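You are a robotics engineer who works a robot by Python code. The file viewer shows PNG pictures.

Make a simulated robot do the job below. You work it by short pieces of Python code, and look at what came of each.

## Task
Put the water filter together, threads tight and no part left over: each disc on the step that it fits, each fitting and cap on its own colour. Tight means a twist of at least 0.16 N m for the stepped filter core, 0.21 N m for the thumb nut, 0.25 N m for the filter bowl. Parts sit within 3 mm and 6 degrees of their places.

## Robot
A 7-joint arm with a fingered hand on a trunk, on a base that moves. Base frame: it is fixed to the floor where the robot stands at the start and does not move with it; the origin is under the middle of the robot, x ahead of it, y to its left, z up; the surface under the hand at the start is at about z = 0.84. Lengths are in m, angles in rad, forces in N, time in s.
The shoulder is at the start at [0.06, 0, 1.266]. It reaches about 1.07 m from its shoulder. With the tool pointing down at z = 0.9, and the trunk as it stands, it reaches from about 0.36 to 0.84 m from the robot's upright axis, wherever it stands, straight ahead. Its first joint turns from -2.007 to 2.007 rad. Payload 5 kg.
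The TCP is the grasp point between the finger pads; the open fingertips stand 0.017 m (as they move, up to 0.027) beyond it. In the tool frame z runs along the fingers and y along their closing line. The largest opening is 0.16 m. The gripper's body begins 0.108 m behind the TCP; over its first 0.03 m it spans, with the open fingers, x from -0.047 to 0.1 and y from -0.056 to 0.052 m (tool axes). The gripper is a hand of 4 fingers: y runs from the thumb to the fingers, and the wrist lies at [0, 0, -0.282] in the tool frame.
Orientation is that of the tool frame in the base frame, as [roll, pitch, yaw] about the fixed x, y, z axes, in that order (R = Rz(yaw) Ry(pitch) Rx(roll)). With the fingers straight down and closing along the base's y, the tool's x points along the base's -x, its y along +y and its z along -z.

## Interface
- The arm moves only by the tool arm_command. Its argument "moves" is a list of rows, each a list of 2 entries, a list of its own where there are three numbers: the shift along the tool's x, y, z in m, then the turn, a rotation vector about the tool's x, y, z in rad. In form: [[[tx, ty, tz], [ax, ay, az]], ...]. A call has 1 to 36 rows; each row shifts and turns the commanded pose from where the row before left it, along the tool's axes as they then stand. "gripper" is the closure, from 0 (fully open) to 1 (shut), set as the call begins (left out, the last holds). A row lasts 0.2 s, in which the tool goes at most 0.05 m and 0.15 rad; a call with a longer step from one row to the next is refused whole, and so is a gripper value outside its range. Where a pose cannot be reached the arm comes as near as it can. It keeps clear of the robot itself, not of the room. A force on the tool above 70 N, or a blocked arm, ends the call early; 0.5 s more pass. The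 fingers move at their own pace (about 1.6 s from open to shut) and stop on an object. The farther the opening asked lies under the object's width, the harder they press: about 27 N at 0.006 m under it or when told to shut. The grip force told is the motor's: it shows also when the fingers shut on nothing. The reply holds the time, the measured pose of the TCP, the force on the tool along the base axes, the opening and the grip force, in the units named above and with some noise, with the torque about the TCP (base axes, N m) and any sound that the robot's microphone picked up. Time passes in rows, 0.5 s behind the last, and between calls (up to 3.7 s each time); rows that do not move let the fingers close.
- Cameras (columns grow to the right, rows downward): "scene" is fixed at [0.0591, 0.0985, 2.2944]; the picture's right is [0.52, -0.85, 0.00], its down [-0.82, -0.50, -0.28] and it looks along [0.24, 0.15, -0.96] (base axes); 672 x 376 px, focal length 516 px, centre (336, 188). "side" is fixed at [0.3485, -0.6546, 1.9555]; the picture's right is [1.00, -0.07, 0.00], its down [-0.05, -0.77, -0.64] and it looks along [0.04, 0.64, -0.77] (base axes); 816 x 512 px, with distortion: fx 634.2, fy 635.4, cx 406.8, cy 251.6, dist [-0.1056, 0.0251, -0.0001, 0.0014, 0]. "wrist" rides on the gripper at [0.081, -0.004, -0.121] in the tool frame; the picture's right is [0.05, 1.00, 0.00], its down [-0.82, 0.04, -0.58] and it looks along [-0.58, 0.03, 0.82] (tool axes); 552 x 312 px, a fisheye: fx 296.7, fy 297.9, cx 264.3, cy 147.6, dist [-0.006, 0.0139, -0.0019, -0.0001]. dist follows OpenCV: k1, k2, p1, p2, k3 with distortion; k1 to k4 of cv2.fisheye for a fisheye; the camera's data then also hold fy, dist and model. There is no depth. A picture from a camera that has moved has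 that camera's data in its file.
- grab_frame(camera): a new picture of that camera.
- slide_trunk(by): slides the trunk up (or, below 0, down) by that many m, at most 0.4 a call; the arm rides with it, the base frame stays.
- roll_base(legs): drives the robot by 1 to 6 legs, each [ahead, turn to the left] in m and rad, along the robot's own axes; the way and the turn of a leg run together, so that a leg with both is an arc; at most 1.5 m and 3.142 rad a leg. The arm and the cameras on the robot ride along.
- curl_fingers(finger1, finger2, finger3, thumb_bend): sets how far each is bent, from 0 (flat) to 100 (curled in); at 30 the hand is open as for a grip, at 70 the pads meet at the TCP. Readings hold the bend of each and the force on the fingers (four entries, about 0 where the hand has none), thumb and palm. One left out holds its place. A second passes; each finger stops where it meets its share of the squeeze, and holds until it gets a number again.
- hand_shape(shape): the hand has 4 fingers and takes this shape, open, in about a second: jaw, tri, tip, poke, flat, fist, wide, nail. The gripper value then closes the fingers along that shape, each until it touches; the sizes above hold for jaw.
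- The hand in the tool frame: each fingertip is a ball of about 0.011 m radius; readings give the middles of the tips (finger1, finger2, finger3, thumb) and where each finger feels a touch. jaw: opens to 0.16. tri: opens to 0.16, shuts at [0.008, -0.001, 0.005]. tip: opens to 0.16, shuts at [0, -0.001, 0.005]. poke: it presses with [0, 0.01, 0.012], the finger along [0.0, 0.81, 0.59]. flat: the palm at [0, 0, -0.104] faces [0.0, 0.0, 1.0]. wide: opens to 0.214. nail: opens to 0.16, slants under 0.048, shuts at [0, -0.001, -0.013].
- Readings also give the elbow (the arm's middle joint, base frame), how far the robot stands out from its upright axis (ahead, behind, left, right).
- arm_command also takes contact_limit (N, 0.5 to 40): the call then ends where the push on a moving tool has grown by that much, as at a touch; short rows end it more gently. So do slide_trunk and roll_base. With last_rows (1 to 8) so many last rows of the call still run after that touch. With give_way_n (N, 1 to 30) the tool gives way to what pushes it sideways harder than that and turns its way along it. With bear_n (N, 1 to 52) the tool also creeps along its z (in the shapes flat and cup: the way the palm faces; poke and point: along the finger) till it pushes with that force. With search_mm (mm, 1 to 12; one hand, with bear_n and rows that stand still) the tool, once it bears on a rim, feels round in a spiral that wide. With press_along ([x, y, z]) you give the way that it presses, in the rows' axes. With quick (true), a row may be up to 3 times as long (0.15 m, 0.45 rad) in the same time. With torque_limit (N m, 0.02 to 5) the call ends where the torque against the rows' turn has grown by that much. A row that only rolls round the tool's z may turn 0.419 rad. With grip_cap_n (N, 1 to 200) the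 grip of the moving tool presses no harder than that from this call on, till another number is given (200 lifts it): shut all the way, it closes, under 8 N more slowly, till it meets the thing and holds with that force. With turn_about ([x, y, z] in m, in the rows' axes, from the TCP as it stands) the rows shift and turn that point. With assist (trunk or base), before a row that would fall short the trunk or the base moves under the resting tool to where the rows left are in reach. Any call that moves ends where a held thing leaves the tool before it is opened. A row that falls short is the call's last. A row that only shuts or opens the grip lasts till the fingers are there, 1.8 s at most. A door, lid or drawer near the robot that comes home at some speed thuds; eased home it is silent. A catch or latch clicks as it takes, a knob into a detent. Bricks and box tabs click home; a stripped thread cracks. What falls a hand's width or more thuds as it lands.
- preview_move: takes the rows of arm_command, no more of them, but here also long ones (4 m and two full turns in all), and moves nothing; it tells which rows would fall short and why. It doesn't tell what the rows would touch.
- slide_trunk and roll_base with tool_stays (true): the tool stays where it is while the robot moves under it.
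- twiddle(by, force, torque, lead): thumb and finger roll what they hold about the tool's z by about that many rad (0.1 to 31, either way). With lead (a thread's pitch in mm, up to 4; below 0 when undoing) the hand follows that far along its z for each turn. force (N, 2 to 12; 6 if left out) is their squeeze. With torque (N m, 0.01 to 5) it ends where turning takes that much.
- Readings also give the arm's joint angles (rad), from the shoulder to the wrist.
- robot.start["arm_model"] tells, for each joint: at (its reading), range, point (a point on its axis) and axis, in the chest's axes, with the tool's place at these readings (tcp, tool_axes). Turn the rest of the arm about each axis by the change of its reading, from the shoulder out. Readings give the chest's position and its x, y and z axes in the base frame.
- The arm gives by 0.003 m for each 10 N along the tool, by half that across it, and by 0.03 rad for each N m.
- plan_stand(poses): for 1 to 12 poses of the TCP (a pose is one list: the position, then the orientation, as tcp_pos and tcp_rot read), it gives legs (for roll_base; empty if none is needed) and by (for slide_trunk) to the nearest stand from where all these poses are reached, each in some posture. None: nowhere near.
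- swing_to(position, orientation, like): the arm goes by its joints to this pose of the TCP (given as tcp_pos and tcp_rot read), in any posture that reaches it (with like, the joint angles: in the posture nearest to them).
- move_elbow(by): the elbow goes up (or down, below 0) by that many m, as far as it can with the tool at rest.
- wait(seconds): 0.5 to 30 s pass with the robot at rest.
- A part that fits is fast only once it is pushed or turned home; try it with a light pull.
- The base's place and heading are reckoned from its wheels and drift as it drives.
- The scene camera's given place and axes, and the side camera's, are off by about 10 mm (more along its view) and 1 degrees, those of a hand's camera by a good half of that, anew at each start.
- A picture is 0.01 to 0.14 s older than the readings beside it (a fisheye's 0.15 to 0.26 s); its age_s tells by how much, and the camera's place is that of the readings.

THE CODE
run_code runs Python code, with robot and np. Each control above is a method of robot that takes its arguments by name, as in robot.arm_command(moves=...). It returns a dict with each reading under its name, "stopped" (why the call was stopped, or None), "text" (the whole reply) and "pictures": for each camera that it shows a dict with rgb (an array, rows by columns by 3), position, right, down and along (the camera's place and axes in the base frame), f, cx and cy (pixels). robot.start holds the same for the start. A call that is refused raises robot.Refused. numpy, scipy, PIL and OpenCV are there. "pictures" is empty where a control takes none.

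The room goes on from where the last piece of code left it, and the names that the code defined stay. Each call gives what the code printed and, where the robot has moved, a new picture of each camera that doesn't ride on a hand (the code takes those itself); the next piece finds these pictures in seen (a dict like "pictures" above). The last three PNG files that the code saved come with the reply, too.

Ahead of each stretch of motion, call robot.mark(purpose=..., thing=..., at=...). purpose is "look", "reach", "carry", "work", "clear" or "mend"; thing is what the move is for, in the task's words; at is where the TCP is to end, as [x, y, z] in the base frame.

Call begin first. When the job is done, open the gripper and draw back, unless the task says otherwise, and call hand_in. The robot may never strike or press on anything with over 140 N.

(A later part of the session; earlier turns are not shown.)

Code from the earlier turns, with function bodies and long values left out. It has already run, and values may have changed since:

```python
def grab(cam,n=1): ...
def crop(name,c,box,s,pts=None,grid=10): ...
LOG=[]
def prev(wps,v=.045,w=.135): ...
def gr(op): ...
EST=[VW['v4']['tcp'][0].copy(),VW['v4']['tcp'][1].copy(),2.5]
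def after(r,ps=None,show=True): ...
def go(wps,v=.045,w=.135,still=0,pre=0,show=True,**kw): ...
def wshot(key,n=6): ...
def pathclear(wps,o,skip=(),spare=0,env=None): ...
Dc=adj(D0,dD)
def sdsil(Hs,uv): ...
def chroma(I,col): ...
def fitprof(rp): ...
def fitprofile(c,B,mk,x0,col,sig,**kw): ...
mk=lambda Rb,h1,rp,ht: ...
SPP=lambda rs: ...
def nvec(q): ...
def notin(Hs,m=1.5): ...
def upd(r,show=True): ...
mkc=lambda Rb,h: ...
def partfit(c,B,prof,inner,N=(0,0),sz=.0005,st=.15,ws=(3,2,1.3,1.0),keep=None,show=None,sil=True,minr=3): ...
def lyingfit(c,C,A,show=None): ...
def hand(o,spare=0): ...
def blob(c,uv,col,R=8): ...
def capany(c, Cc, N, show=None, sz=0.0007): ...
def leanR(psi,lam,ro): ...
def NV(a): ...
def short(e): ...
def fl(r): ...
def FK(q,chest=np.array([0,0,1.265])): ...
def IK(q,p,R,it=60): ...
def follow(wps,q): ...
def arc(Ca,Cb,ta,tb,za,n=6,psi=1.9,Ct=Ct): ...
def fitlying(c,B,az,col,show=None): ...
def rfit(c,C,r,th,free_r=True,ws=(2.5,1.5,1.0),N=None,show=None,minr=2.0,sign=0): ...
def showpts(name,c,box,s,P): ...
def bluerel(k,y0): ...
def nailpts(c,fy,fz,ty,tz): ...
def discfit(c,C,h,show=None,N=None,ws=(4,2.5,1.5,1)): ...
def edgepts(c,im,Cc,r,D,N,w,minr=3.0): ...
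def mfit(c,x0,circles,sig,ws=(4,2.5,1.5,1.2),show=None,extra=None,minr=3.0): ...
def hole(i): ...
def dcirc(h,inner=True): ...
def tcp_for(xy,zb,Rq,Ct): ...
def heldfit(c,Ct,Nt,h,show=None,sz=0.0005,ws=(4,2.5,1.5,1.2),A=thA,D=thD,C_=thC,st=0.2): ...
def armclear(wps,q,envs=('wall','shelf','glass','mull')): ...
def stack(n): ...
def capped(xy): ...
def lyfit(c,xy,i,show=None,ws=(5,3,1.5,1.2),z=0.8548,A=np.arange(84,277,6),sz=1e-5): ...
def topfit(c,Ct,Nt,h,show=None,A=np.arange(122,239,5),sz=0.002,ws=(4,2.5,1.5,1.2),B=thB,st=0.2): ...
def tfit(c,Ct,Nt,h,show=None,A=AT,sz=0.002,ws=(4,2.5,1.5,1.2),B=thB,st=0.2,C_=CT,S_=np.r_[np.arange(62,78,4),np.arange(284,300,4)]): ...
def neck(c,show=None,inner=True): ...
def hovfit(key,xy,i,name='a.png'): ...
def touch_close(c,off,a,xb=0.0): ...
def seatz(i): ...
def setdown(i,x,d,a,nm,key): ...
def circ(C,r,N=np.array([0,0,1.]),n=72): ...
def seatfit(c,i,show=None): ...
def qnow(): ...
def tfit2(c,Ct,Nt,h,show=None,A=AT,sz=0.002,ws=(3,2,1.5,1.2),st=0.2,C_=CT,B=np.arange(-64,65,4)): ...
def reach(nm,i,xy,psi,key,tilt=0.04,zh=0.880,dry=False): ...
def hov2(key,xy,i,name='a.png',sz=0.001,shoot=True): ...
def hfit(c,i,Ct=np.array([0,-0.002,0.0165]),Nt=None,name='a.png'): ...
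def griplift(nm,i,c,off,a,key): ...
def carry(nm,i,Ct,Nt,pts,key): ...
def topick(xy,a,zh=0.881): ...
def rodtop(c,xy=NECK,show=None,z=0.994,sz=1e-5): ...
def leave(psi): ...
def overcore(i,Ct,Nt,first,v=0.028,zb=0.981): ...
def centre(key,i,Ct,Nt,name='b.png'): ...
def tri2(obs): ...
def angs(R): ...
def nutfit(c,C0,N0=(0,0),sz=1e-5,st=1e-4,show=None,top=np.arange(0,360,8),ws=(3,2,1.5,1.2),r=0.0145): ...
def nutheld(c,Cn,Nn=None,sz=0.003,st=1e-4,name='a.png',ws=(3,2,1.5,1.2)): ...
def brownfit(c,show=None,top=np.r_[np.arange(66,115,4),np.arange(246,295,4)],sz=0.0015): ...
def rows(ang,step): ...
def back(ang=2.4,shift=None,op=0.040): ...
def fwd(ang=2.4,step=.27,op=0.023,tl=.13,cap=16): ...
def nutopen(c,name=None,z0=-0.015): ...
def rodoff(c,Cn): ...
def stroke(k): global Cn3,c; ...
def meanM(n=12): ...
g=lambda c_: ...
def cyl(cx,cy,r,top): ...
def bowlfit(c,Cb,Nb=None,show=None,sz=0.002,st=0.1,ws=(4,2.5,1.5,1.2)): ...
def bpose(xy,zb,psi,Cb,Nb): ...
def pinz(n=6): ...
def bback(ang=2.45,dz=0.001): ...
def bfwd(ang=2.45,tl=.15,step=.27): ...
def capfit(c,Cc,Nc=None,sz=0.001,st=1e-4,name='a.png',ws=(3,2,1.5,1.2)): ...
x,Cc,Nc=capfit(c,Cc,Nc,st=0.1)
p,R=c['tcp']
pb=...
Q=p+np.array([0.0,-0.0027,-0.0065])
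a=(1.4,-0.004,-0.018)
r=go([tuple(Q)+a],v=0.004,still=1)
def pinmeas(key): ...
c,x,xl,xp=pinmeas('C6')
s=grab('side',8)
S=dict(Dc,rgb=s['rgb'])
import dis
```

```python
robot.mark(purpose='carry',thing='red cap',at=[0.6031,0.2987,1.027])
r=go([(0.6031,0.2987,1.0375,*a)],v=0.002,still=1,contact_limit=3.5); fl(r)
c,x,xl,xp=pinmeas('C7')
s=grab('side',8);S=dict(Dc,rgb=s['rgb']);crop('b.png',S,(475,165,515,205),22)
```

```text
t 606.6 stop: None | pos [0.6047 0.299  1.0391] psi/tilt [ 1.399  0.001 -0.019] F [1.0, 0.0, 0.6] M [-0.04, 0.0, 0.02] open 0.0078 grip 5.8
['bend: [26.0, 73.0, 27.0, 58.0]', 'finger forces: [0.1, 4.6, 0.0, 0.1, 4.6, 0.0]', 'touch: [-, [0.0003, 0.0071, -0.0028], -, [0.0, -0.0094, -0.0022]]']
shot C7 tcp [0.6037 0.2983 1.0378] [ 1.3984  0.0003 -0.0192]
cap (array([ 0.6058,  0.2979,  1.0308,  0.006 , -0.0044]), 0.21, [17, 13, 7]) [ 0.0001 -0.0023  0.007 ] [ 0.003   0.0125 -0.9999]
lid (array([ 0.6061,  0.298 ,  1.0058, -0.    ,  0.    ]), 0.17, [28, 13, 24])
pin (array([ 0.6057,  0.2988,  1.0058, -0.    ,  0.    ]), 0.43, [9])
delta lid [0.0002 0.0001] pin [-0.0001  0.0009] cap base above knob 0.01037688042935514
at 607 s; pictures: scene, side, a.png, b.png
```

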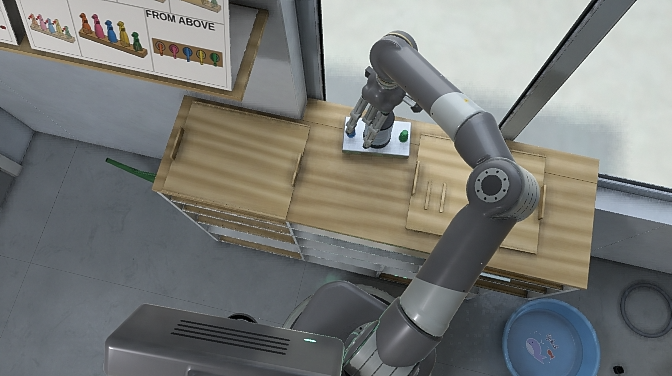

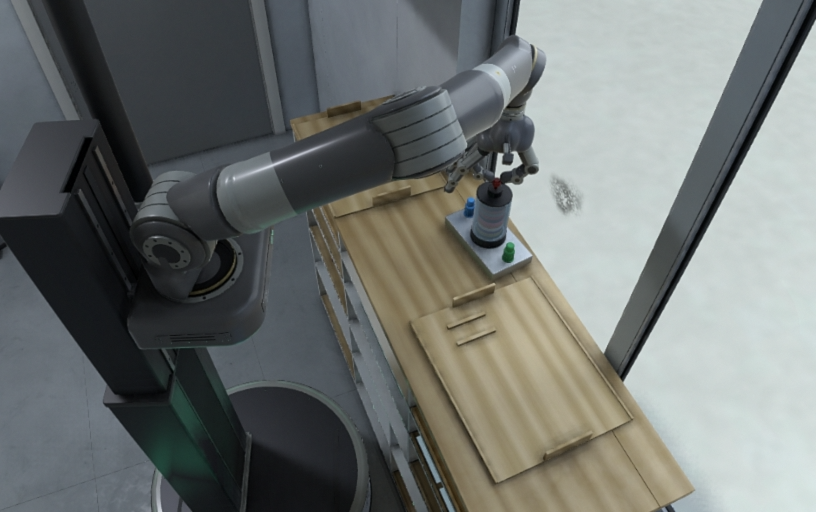

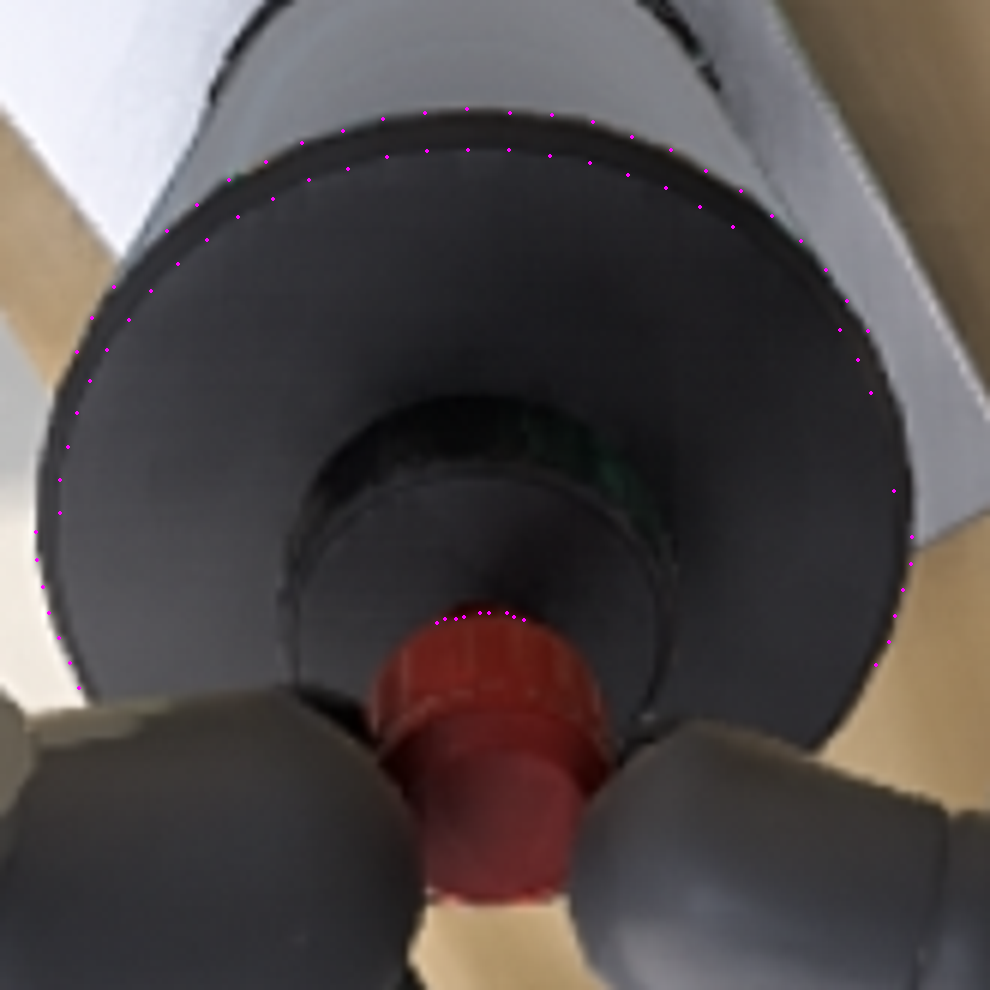

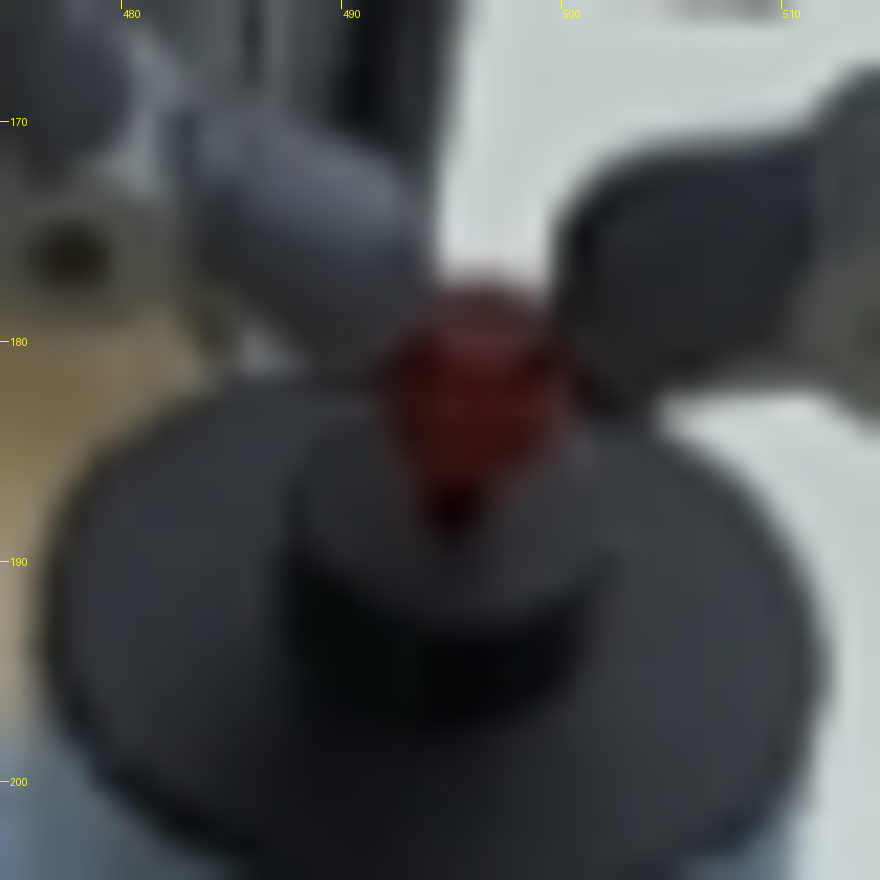

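```python
p=EST[0].copy(); aa=tuple(angs(EST[1])); print(p,aa)
robot.mark(purpose='carry',thing='red cap',at=[p[0],p[1],1.027])
r=go([(p[0]+0.0001,p[1]+0.0001,1.0265,*aa)],v=0.002,still=0,contact_limit=3.5); fl(r); print(r['text'][:400])
c,x,xl,xp=pinmeas('C8')
s=grab('side',8);S=dict(Dc,rgb=s['rgb']);crop('b.png',S,(475,165,515,205),22)
```

```text
[0.6037 0.2983 1.0378] (np.float64(1.3984299926255161), np.float64(0.00027957883863560795), np.float64(-0.01916190147465191))
t 608.3 stop: None | pos [0.6036 0.2981 1.0267] psi/tilt [ 1.402 -0.    -0.02 ] F [1.2, 1.4, 0.6] M [-0.03, -0.01, -0.01] open 0.0077 grip 5.4
['bend: [26.0, 73.0, 27.0, 58.0]', 'finger forces: [0.1, 5.3, 0.0, 0.0, 5.7, 0.1]', 'touch: [-, [0.0004, 0.0069, -0.0028], -, [-0.0011, -0.0102, -0.0017]]']
clock: 608.3
tcp_pos: [0.6036, 0.2981, 1.0267]
tcp_rot: [3.122, 0.0, -1.74]
contact_force: [1.2, 1.4, 0.6]
moment: [-0.03, -0.01, -0.01]
opening: 0.0077
grasp_force: 5.4
shape: nail
bend: [26.0, 73.0, 27.0, 58.0]
finger forces: [0.1, 5.3, 0.0, 0.0, 5.7, 0.1]
fingertips: [[0.0298, 0.0948, 0.0036], [0.0005, 0.0136, -0.0114], [-0.0304, 0.0951, 0.0035], [-0.0003, -0.0176, -0.0143]]
touch: [-, [0.0004,
shot C8 tcp [0.6035 0.2987 1.0262] [ 1.4002 -0.0001 -0.019 ]
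cap (array([ 0.6056,  0.2976,  1.0216, -0.0093, -0.0536]), 0.16, [17, 15, 8]) [ 0.0008 -0.0023  0.0046] [ 0.0545  0.019  -0.9983]
lid (array([ 0.6054,  0.2977,  1.0047, -0.    ,  0.    ]), 0.22, [28, 13, 25])
pin (array([0.6052, 0.2974, 1.0047, 0.    , 0.    ]), 0.28, [8])
delta lid [-0.0001  0.0001] pin [-0.0004 -0.0002] cap base above knob 0.0023470625487773678
at 608 s; pictures: scene, side, a.png, b.png
```

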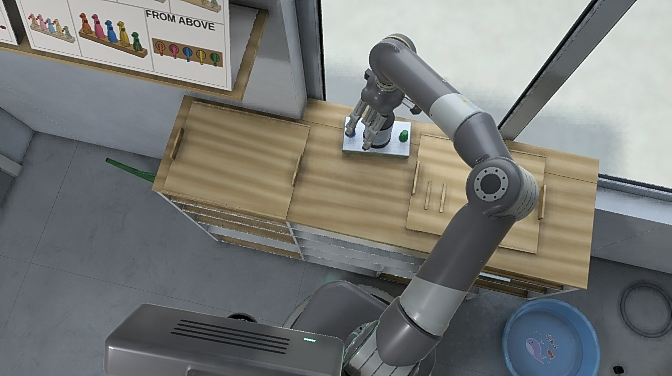

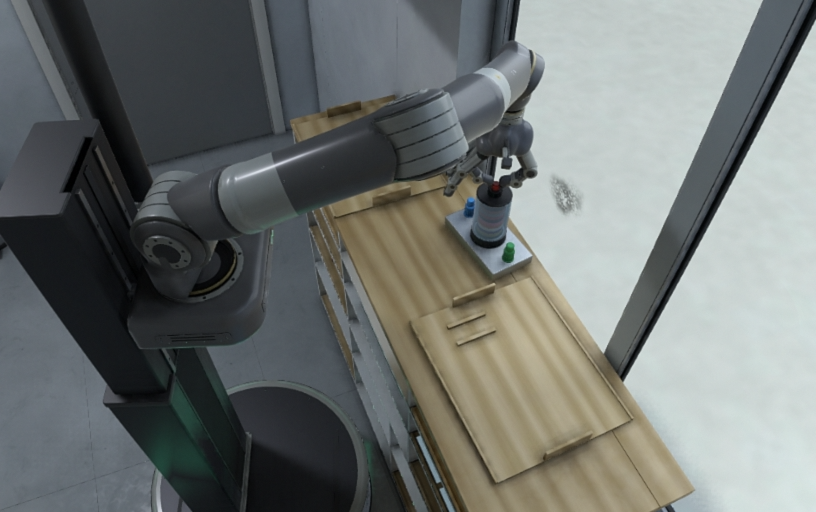

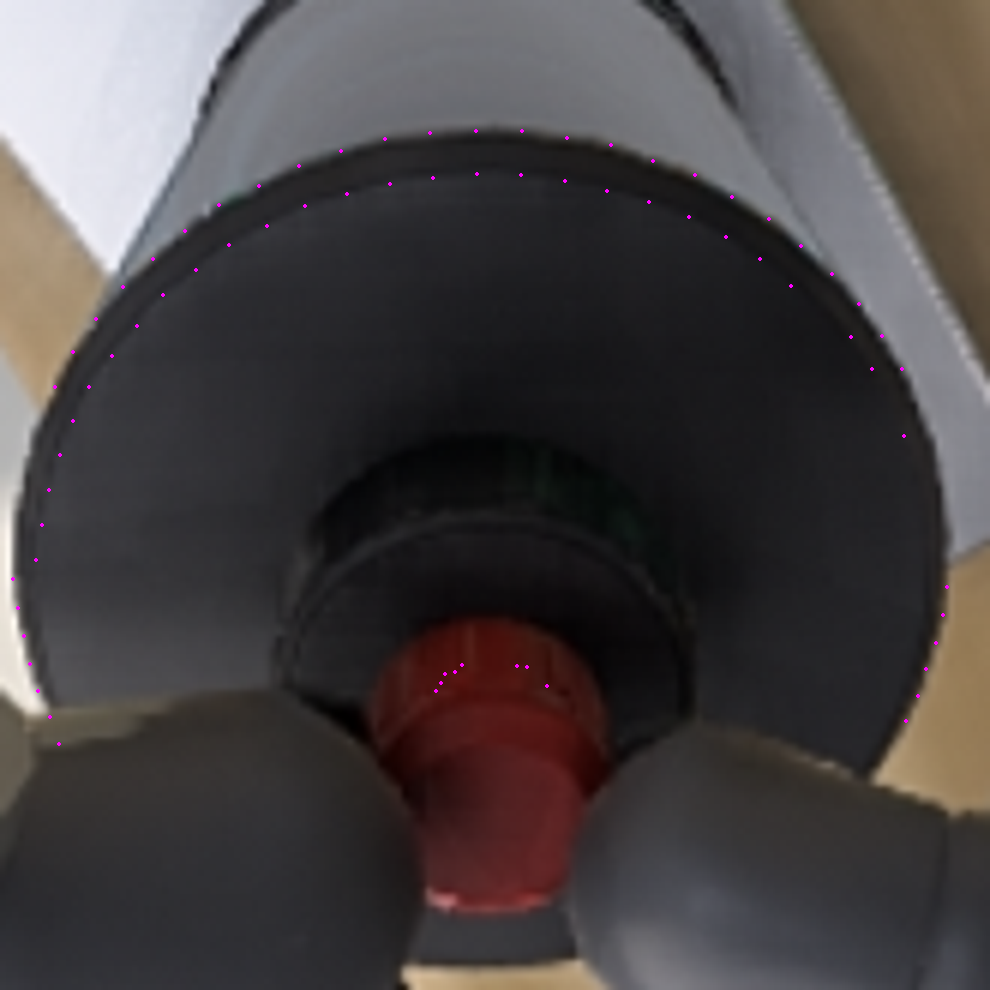

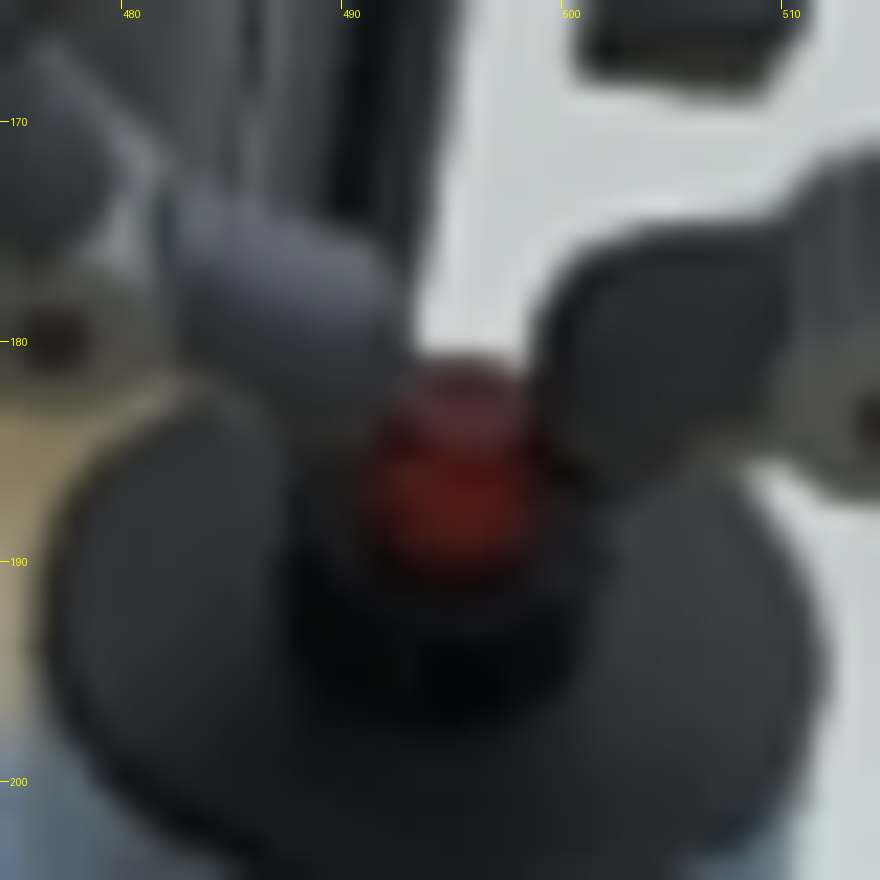

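```python
p=EST[0].copy(); aa=tuple(angs(EST[1]))
robot.mark(purpose='work',thing='red cap',at=[p[0],p[1],1.024])
r=go([(p[0],p[1],1.0175,*aa)],v=0.0015,pre=1,contact_limit=13,gripper=1,grip_cap_n=15); fl(r); print(r['text'])
c,x,xl,xp=pinmeas('C9')
s=grab('side',8);S=dict(Dc,rgb=s['rgb']);crop('b.png',S,(475,165,515,205),22)
```

```text
t 610.4 stop: stopped in row 8: the force on the tool changed by as much as was asked; the commanded pose now lies on the row's line, as far along as the tool got | pos [0.6035 0.2988 1.0263] psi/tilt [ 1.397  0.003 -0.014] F [1.4, 0.3, 2.4] M [0.01, -0.06, -0.01] open 0.0072 grip 15.0
   *** ['heard: snap']
['bend: [27.0, 73.0, 26.0, 58.0]', 'finger forces: [0.1, 13.6, 0.0, 0.0, 15.3, 0.0]', 'touch: [-, [0.0018, 0.0076, -0.0031], -, [-0.0012, -0.0105, -0.0017]]', 'heard: snap']
clock: 610.4
tcp_pos: [0.6035, 0.2988, 1.0263]
tcp_rot: [3.128, 0.003, -1.745]
contact_force: [1.4, 0.3, 2.4]
moment: [0.01, -0.06, -0.01]
opening: 0.0072
grasp_force: 15.0
shape: nail
bend: [27.0, 73.0, 26.0, 58.0]
finger forces: [0.1, 13.6, 0.0, 0.0, 15.3, 0.0]
fingertips: [[0.0298, 0.0948, 0.0036], [0.0003, 0.0148, -0.0122], [-0.0304, 0.0951, 0.0035], [-0.0003, -0.0176, -0.0143]]
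touch: [-, [0.0018, 0.0076, -0.0031], -, [-0.0012, -0.0105, -0.0017]]
joint angles: [0.168, 1.101, 1.117, 1.501, 2.532, -1.428, 1.698]
elbow: [0.4154, -0.024, 1.4298]
joints allow a turn about the tool's z of: [1.571, -5.585]
trunk travel left (down, up): [-0.88, 0.11]
robot x, y, heading: [-0.0012, 0.0051, 0.001]
stands out: [0.692, 0.302, 0.359, 0.345]
chest position: [-0.0002, 0.0005, 1.2692]
chest axes: [[1.0, 0.0, 0.0], [0.0, 1.0, 0.0], [0.0, 0.0, 1.0]]
heard: snap
stopped in row 8: the force on the tool changed by as much as was asked; the commanded pose now lies on the row's line, as far along as the tool got
shot C9 tcp [0.6035 0.2999 1.0262] [ 1.3967  0.0025 -0.0128]
cap (array([ 0.6053,  0.299 ,  1.0208,  0.01  , -0.0225]), 0.11, [17, 15, 7]) [ 0.0006 -0.002   0.0054] [ 0.0179 -0.001  -0.9998]
lid (array([ 0.6062,  0.2959,  1.0047,  0.    , -0.    ]), 0.37, [21, 8, 4])
pin (array([ 0.6058,  0.2951,  1.0047, -0.    ,  0.    ]), 0.13, [7])
delta lid [ 0.0008 -0.003 ] pin [ 0.0005 -0.0039] cap base above knob 0.0014184240115169278
at 610 s; pictures: scene, side, a.png, b.png
```

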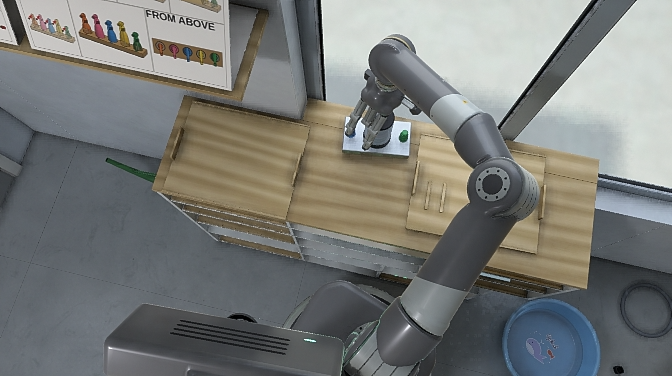

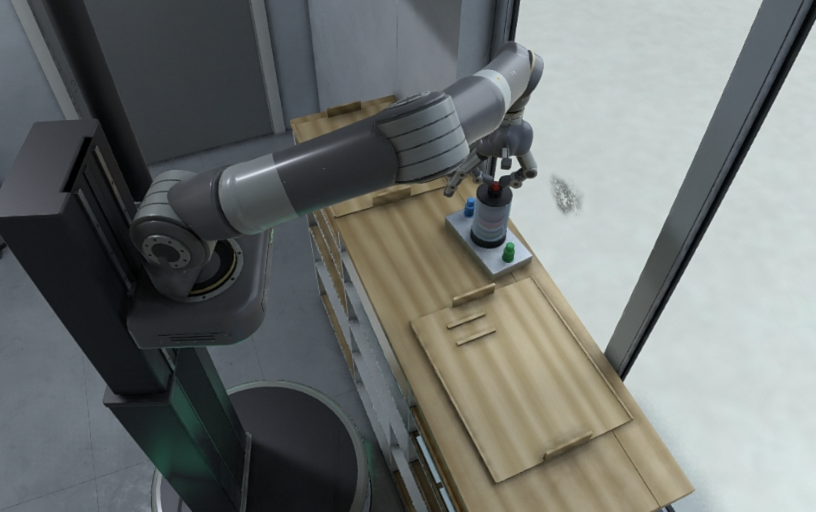

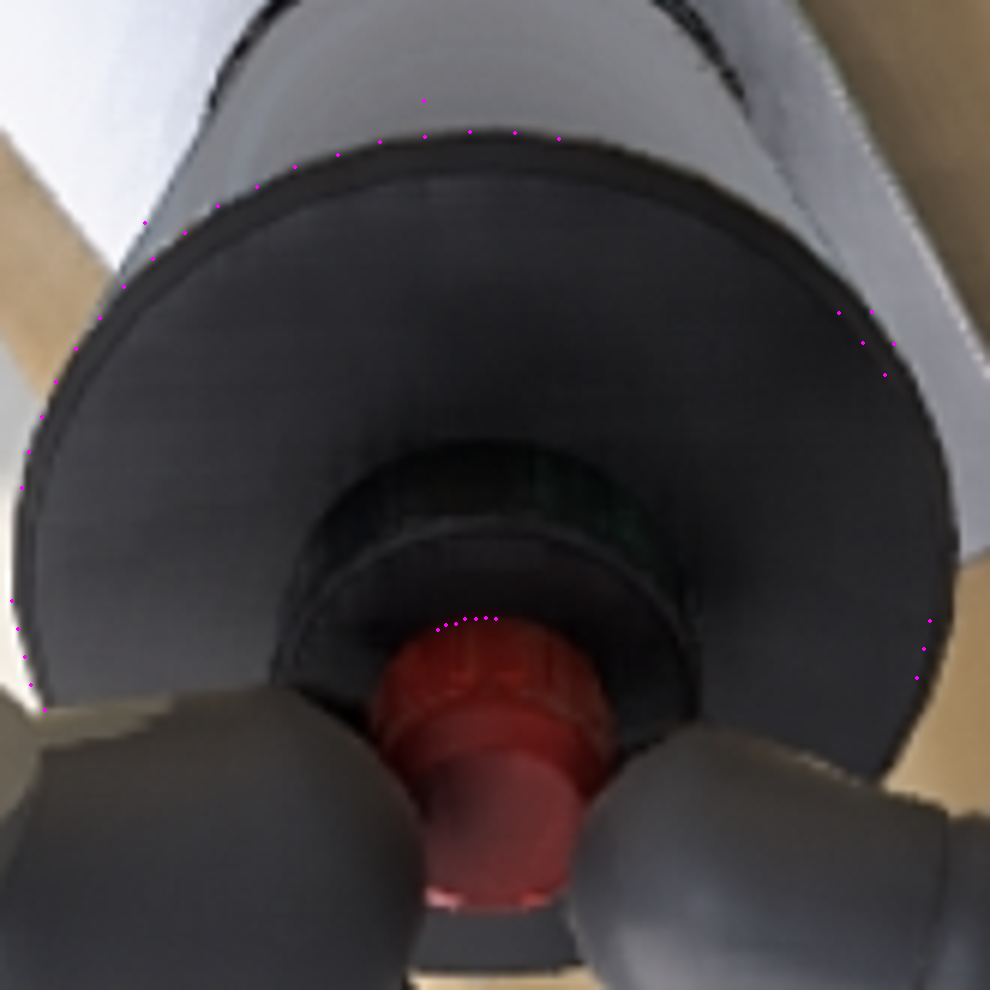

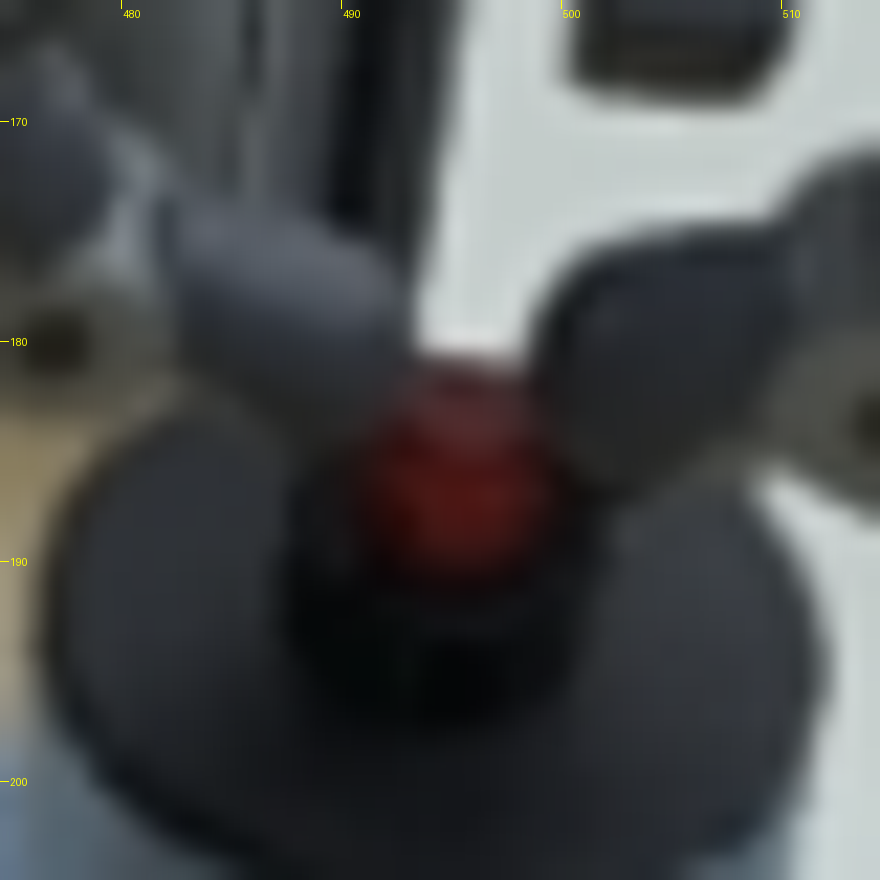

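```python
p=EST[0].copy(); aa=tuple(angs(EST[1]))
w1=[(p[0],p[1],1.075,*aa),(0.575,0.285,1.10,1.35,0,0)]
w2=[(0.48,0.22,1.13,1.1,0,0)]
try:
    print(pathclear(w1,0.03))
    print(armclear(w1+w2,qnow()))
except Exception as e: print('E',e)
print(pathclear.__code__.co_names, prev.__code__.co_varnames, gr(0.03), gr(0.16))
try: print(prev(w1+w2))
except Exception as e: print('E',e)
```

```text
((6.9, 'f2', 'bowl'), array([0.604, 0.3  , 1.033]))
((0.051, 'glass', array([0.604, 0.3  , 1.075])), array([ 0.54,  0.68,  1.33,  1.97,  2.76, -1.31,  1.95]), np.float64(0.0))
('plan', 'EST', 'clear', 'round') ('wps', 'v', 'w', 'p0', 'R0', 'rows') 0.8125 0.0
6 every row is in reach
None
at 610 s; pictures: scene, side
```

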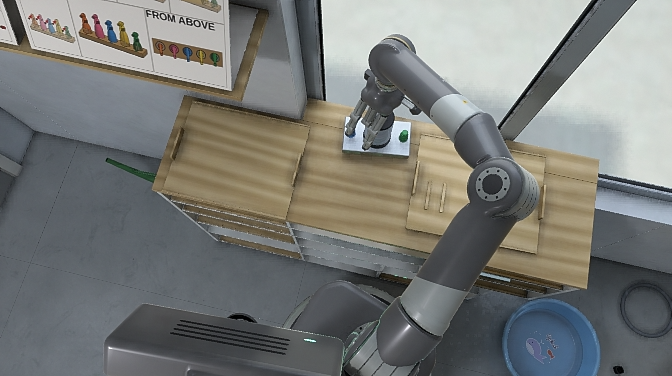

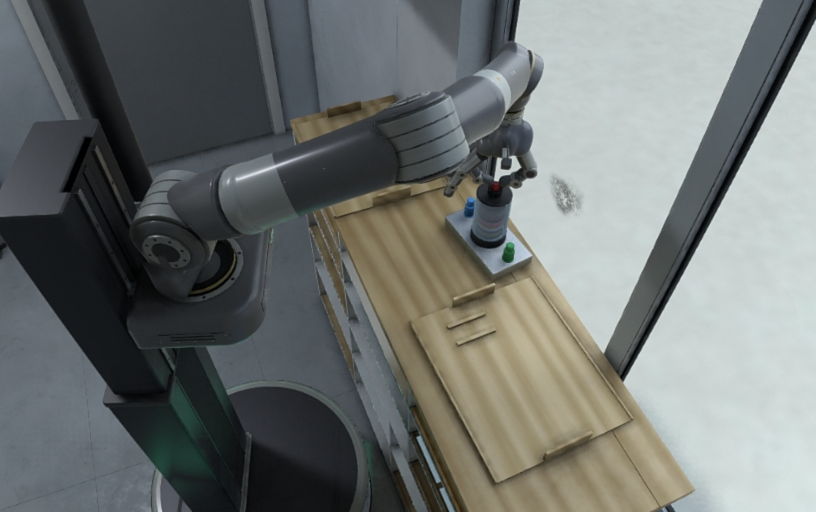

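```python
robot.mark(purpose='clear',thing='red cap',at=[0.48,0.22,1.13])
r=go([(p[0],p[1],1.075,*aa),(0.565,0.28,1.10,1.35,0,0)],v=0.03,pre=1,gripper=gr(0.03)); fl(r)
w=grab('wrist',4)
from PIL import Image
Image.fromarray(np.asarray(w['rgb']).astype(np.uint8)).resize((1380,780),Image.BICUBIC).save('a.png')
s=grab('side',8);S=dict(Dc,rgb=s['rgb']);crop('b.png',S,(440,160,545,285),8)
```

```text
t 613.1 stop: None | pos [0.5643 0.2777 1.0988] psi/tilt [ 1.349  0.001 -0.006] F [0.0, 0.3, 0.3] M [0.0, 0.0, 0.04] open 0.0302 grip 0.1
['bend: [2.0, 68.0, 1.0, 52.0]', 'finger forces: [0.0, 0.1, 0.0, 0.0, 0.1, 0.0]']
at 613 s; pictures: scene, side, a.png, b.png
```

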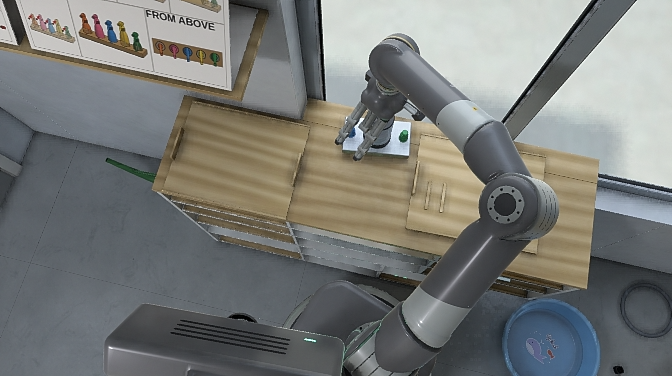

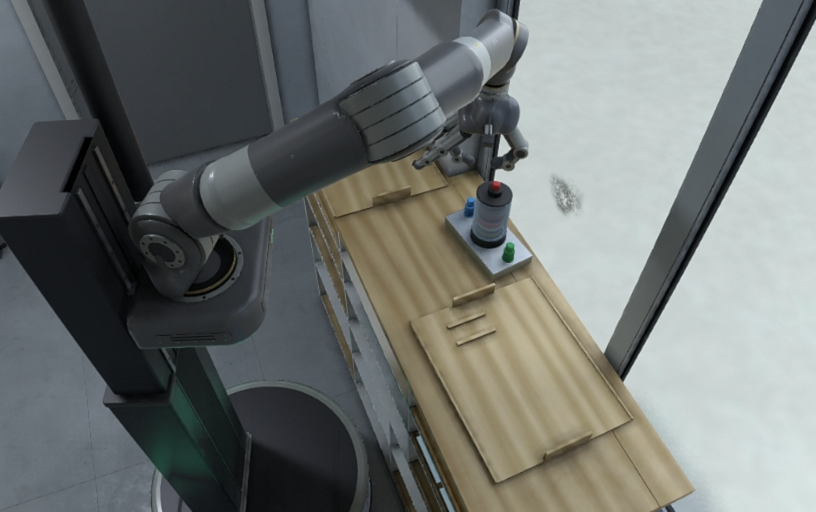

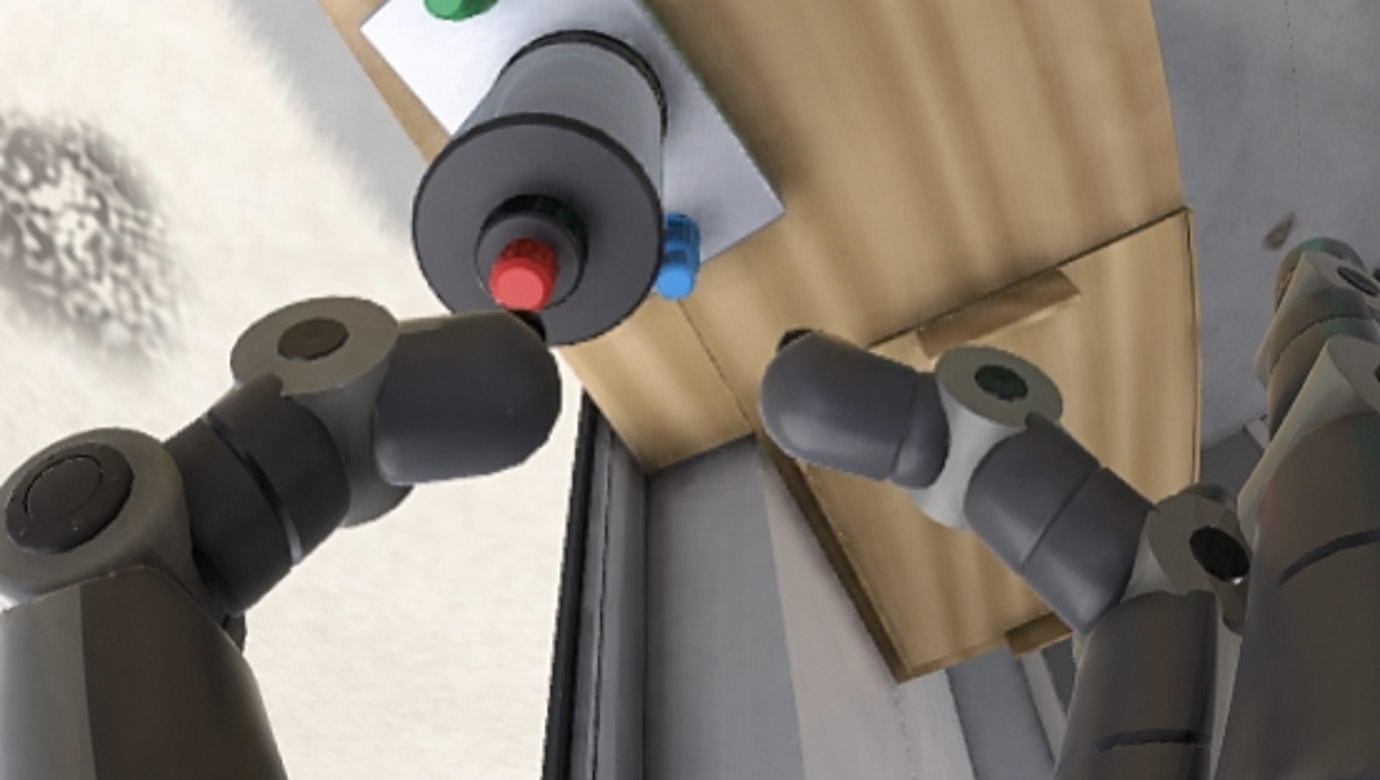

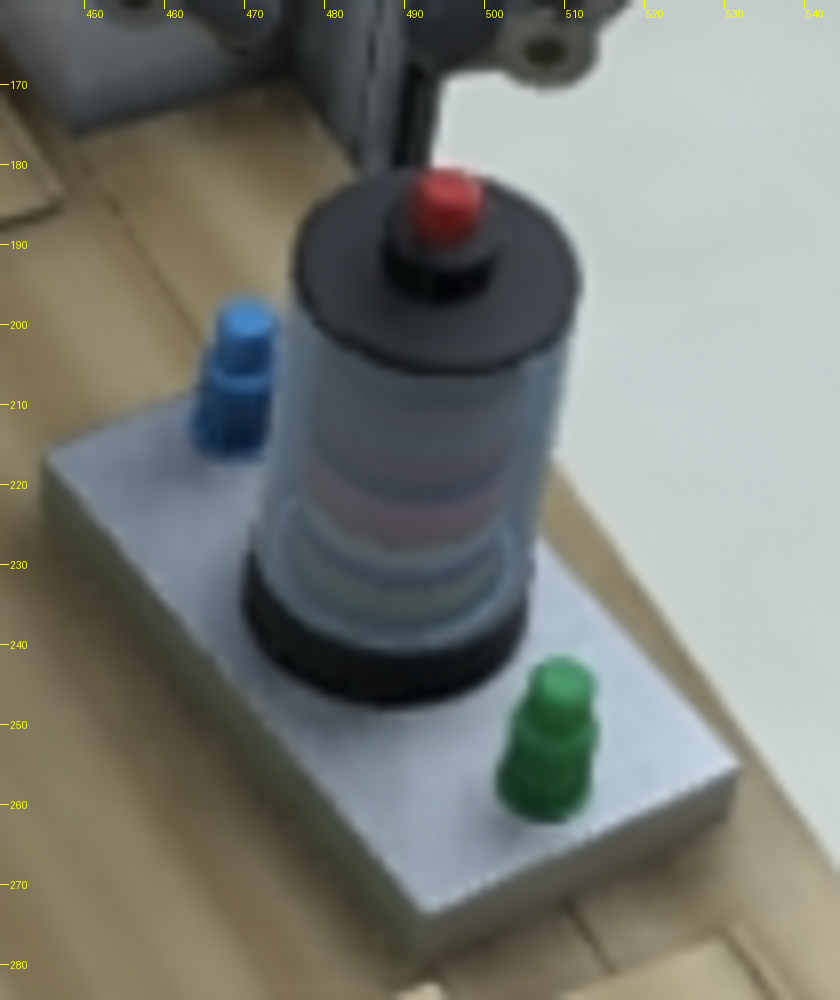

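```python
r=go([(0.47,0.19,1.14,1.1,0,0)],v=0.025,gripper=0); fl(r)
w=grab('wrist',4)
Image.fromarray(np.asarray(w['rgb']).astype(np.uint8)).resize((1380,780),Image.BICUBIC).save('a.png')
sc=grab('scene',8)
A=Image.fromarray(np.asarray(sc['rgb']).astype(np.uint8)).crop((140,70,620,300)).resize((1440,690),Image.BICUBIC)
B=Image.fromarray(np.asarray(robot.start['pictures']['scene']['rgb']).astype(np.uint8)).crop((140,70,620,300)).resize((1440,690),Image.BICUBIC)
C=Image.new('RGB',(1440,1380));C.paste(B,(0,0));C.paste(A,(0,690));C.save('b.png')
s=grab('side',8)
A=Image.fromarray(np.asarray(s['rgb']).astype(np.uint8)).crop((280,80,700,512)).resize((840,864),Image.BICUBIC)
B=Image.fromarray(np.asarray(robot.start['pictures']['side']['rgb']).astype(np.uint8)).crop((280,80,700,512)).resize((840,864),Image.BICUBIC)
C=Image.new('RGB',(1680,864));C.paste(B,(0,0));C.paste(A,(840,0));C.save('c.png')
```

```text
t 614.9 stop: None | pos [0.4712 0.1885 1.1398] psi/tilt [ 1.107 -0.003  0.004] F [-0.6, -1.1, 0.1] M [0.04, 0.01, -0.01] open 0.1601 grip 0.0
['bend: [2.0, 30.0, 1.0, 30.0]', 'finger forces: [0.0, 0.0, 0.1, 0.0, 0.0, 0.0]']
at 615 s; pictures: scene, side, a.png, b.png, c.png
```

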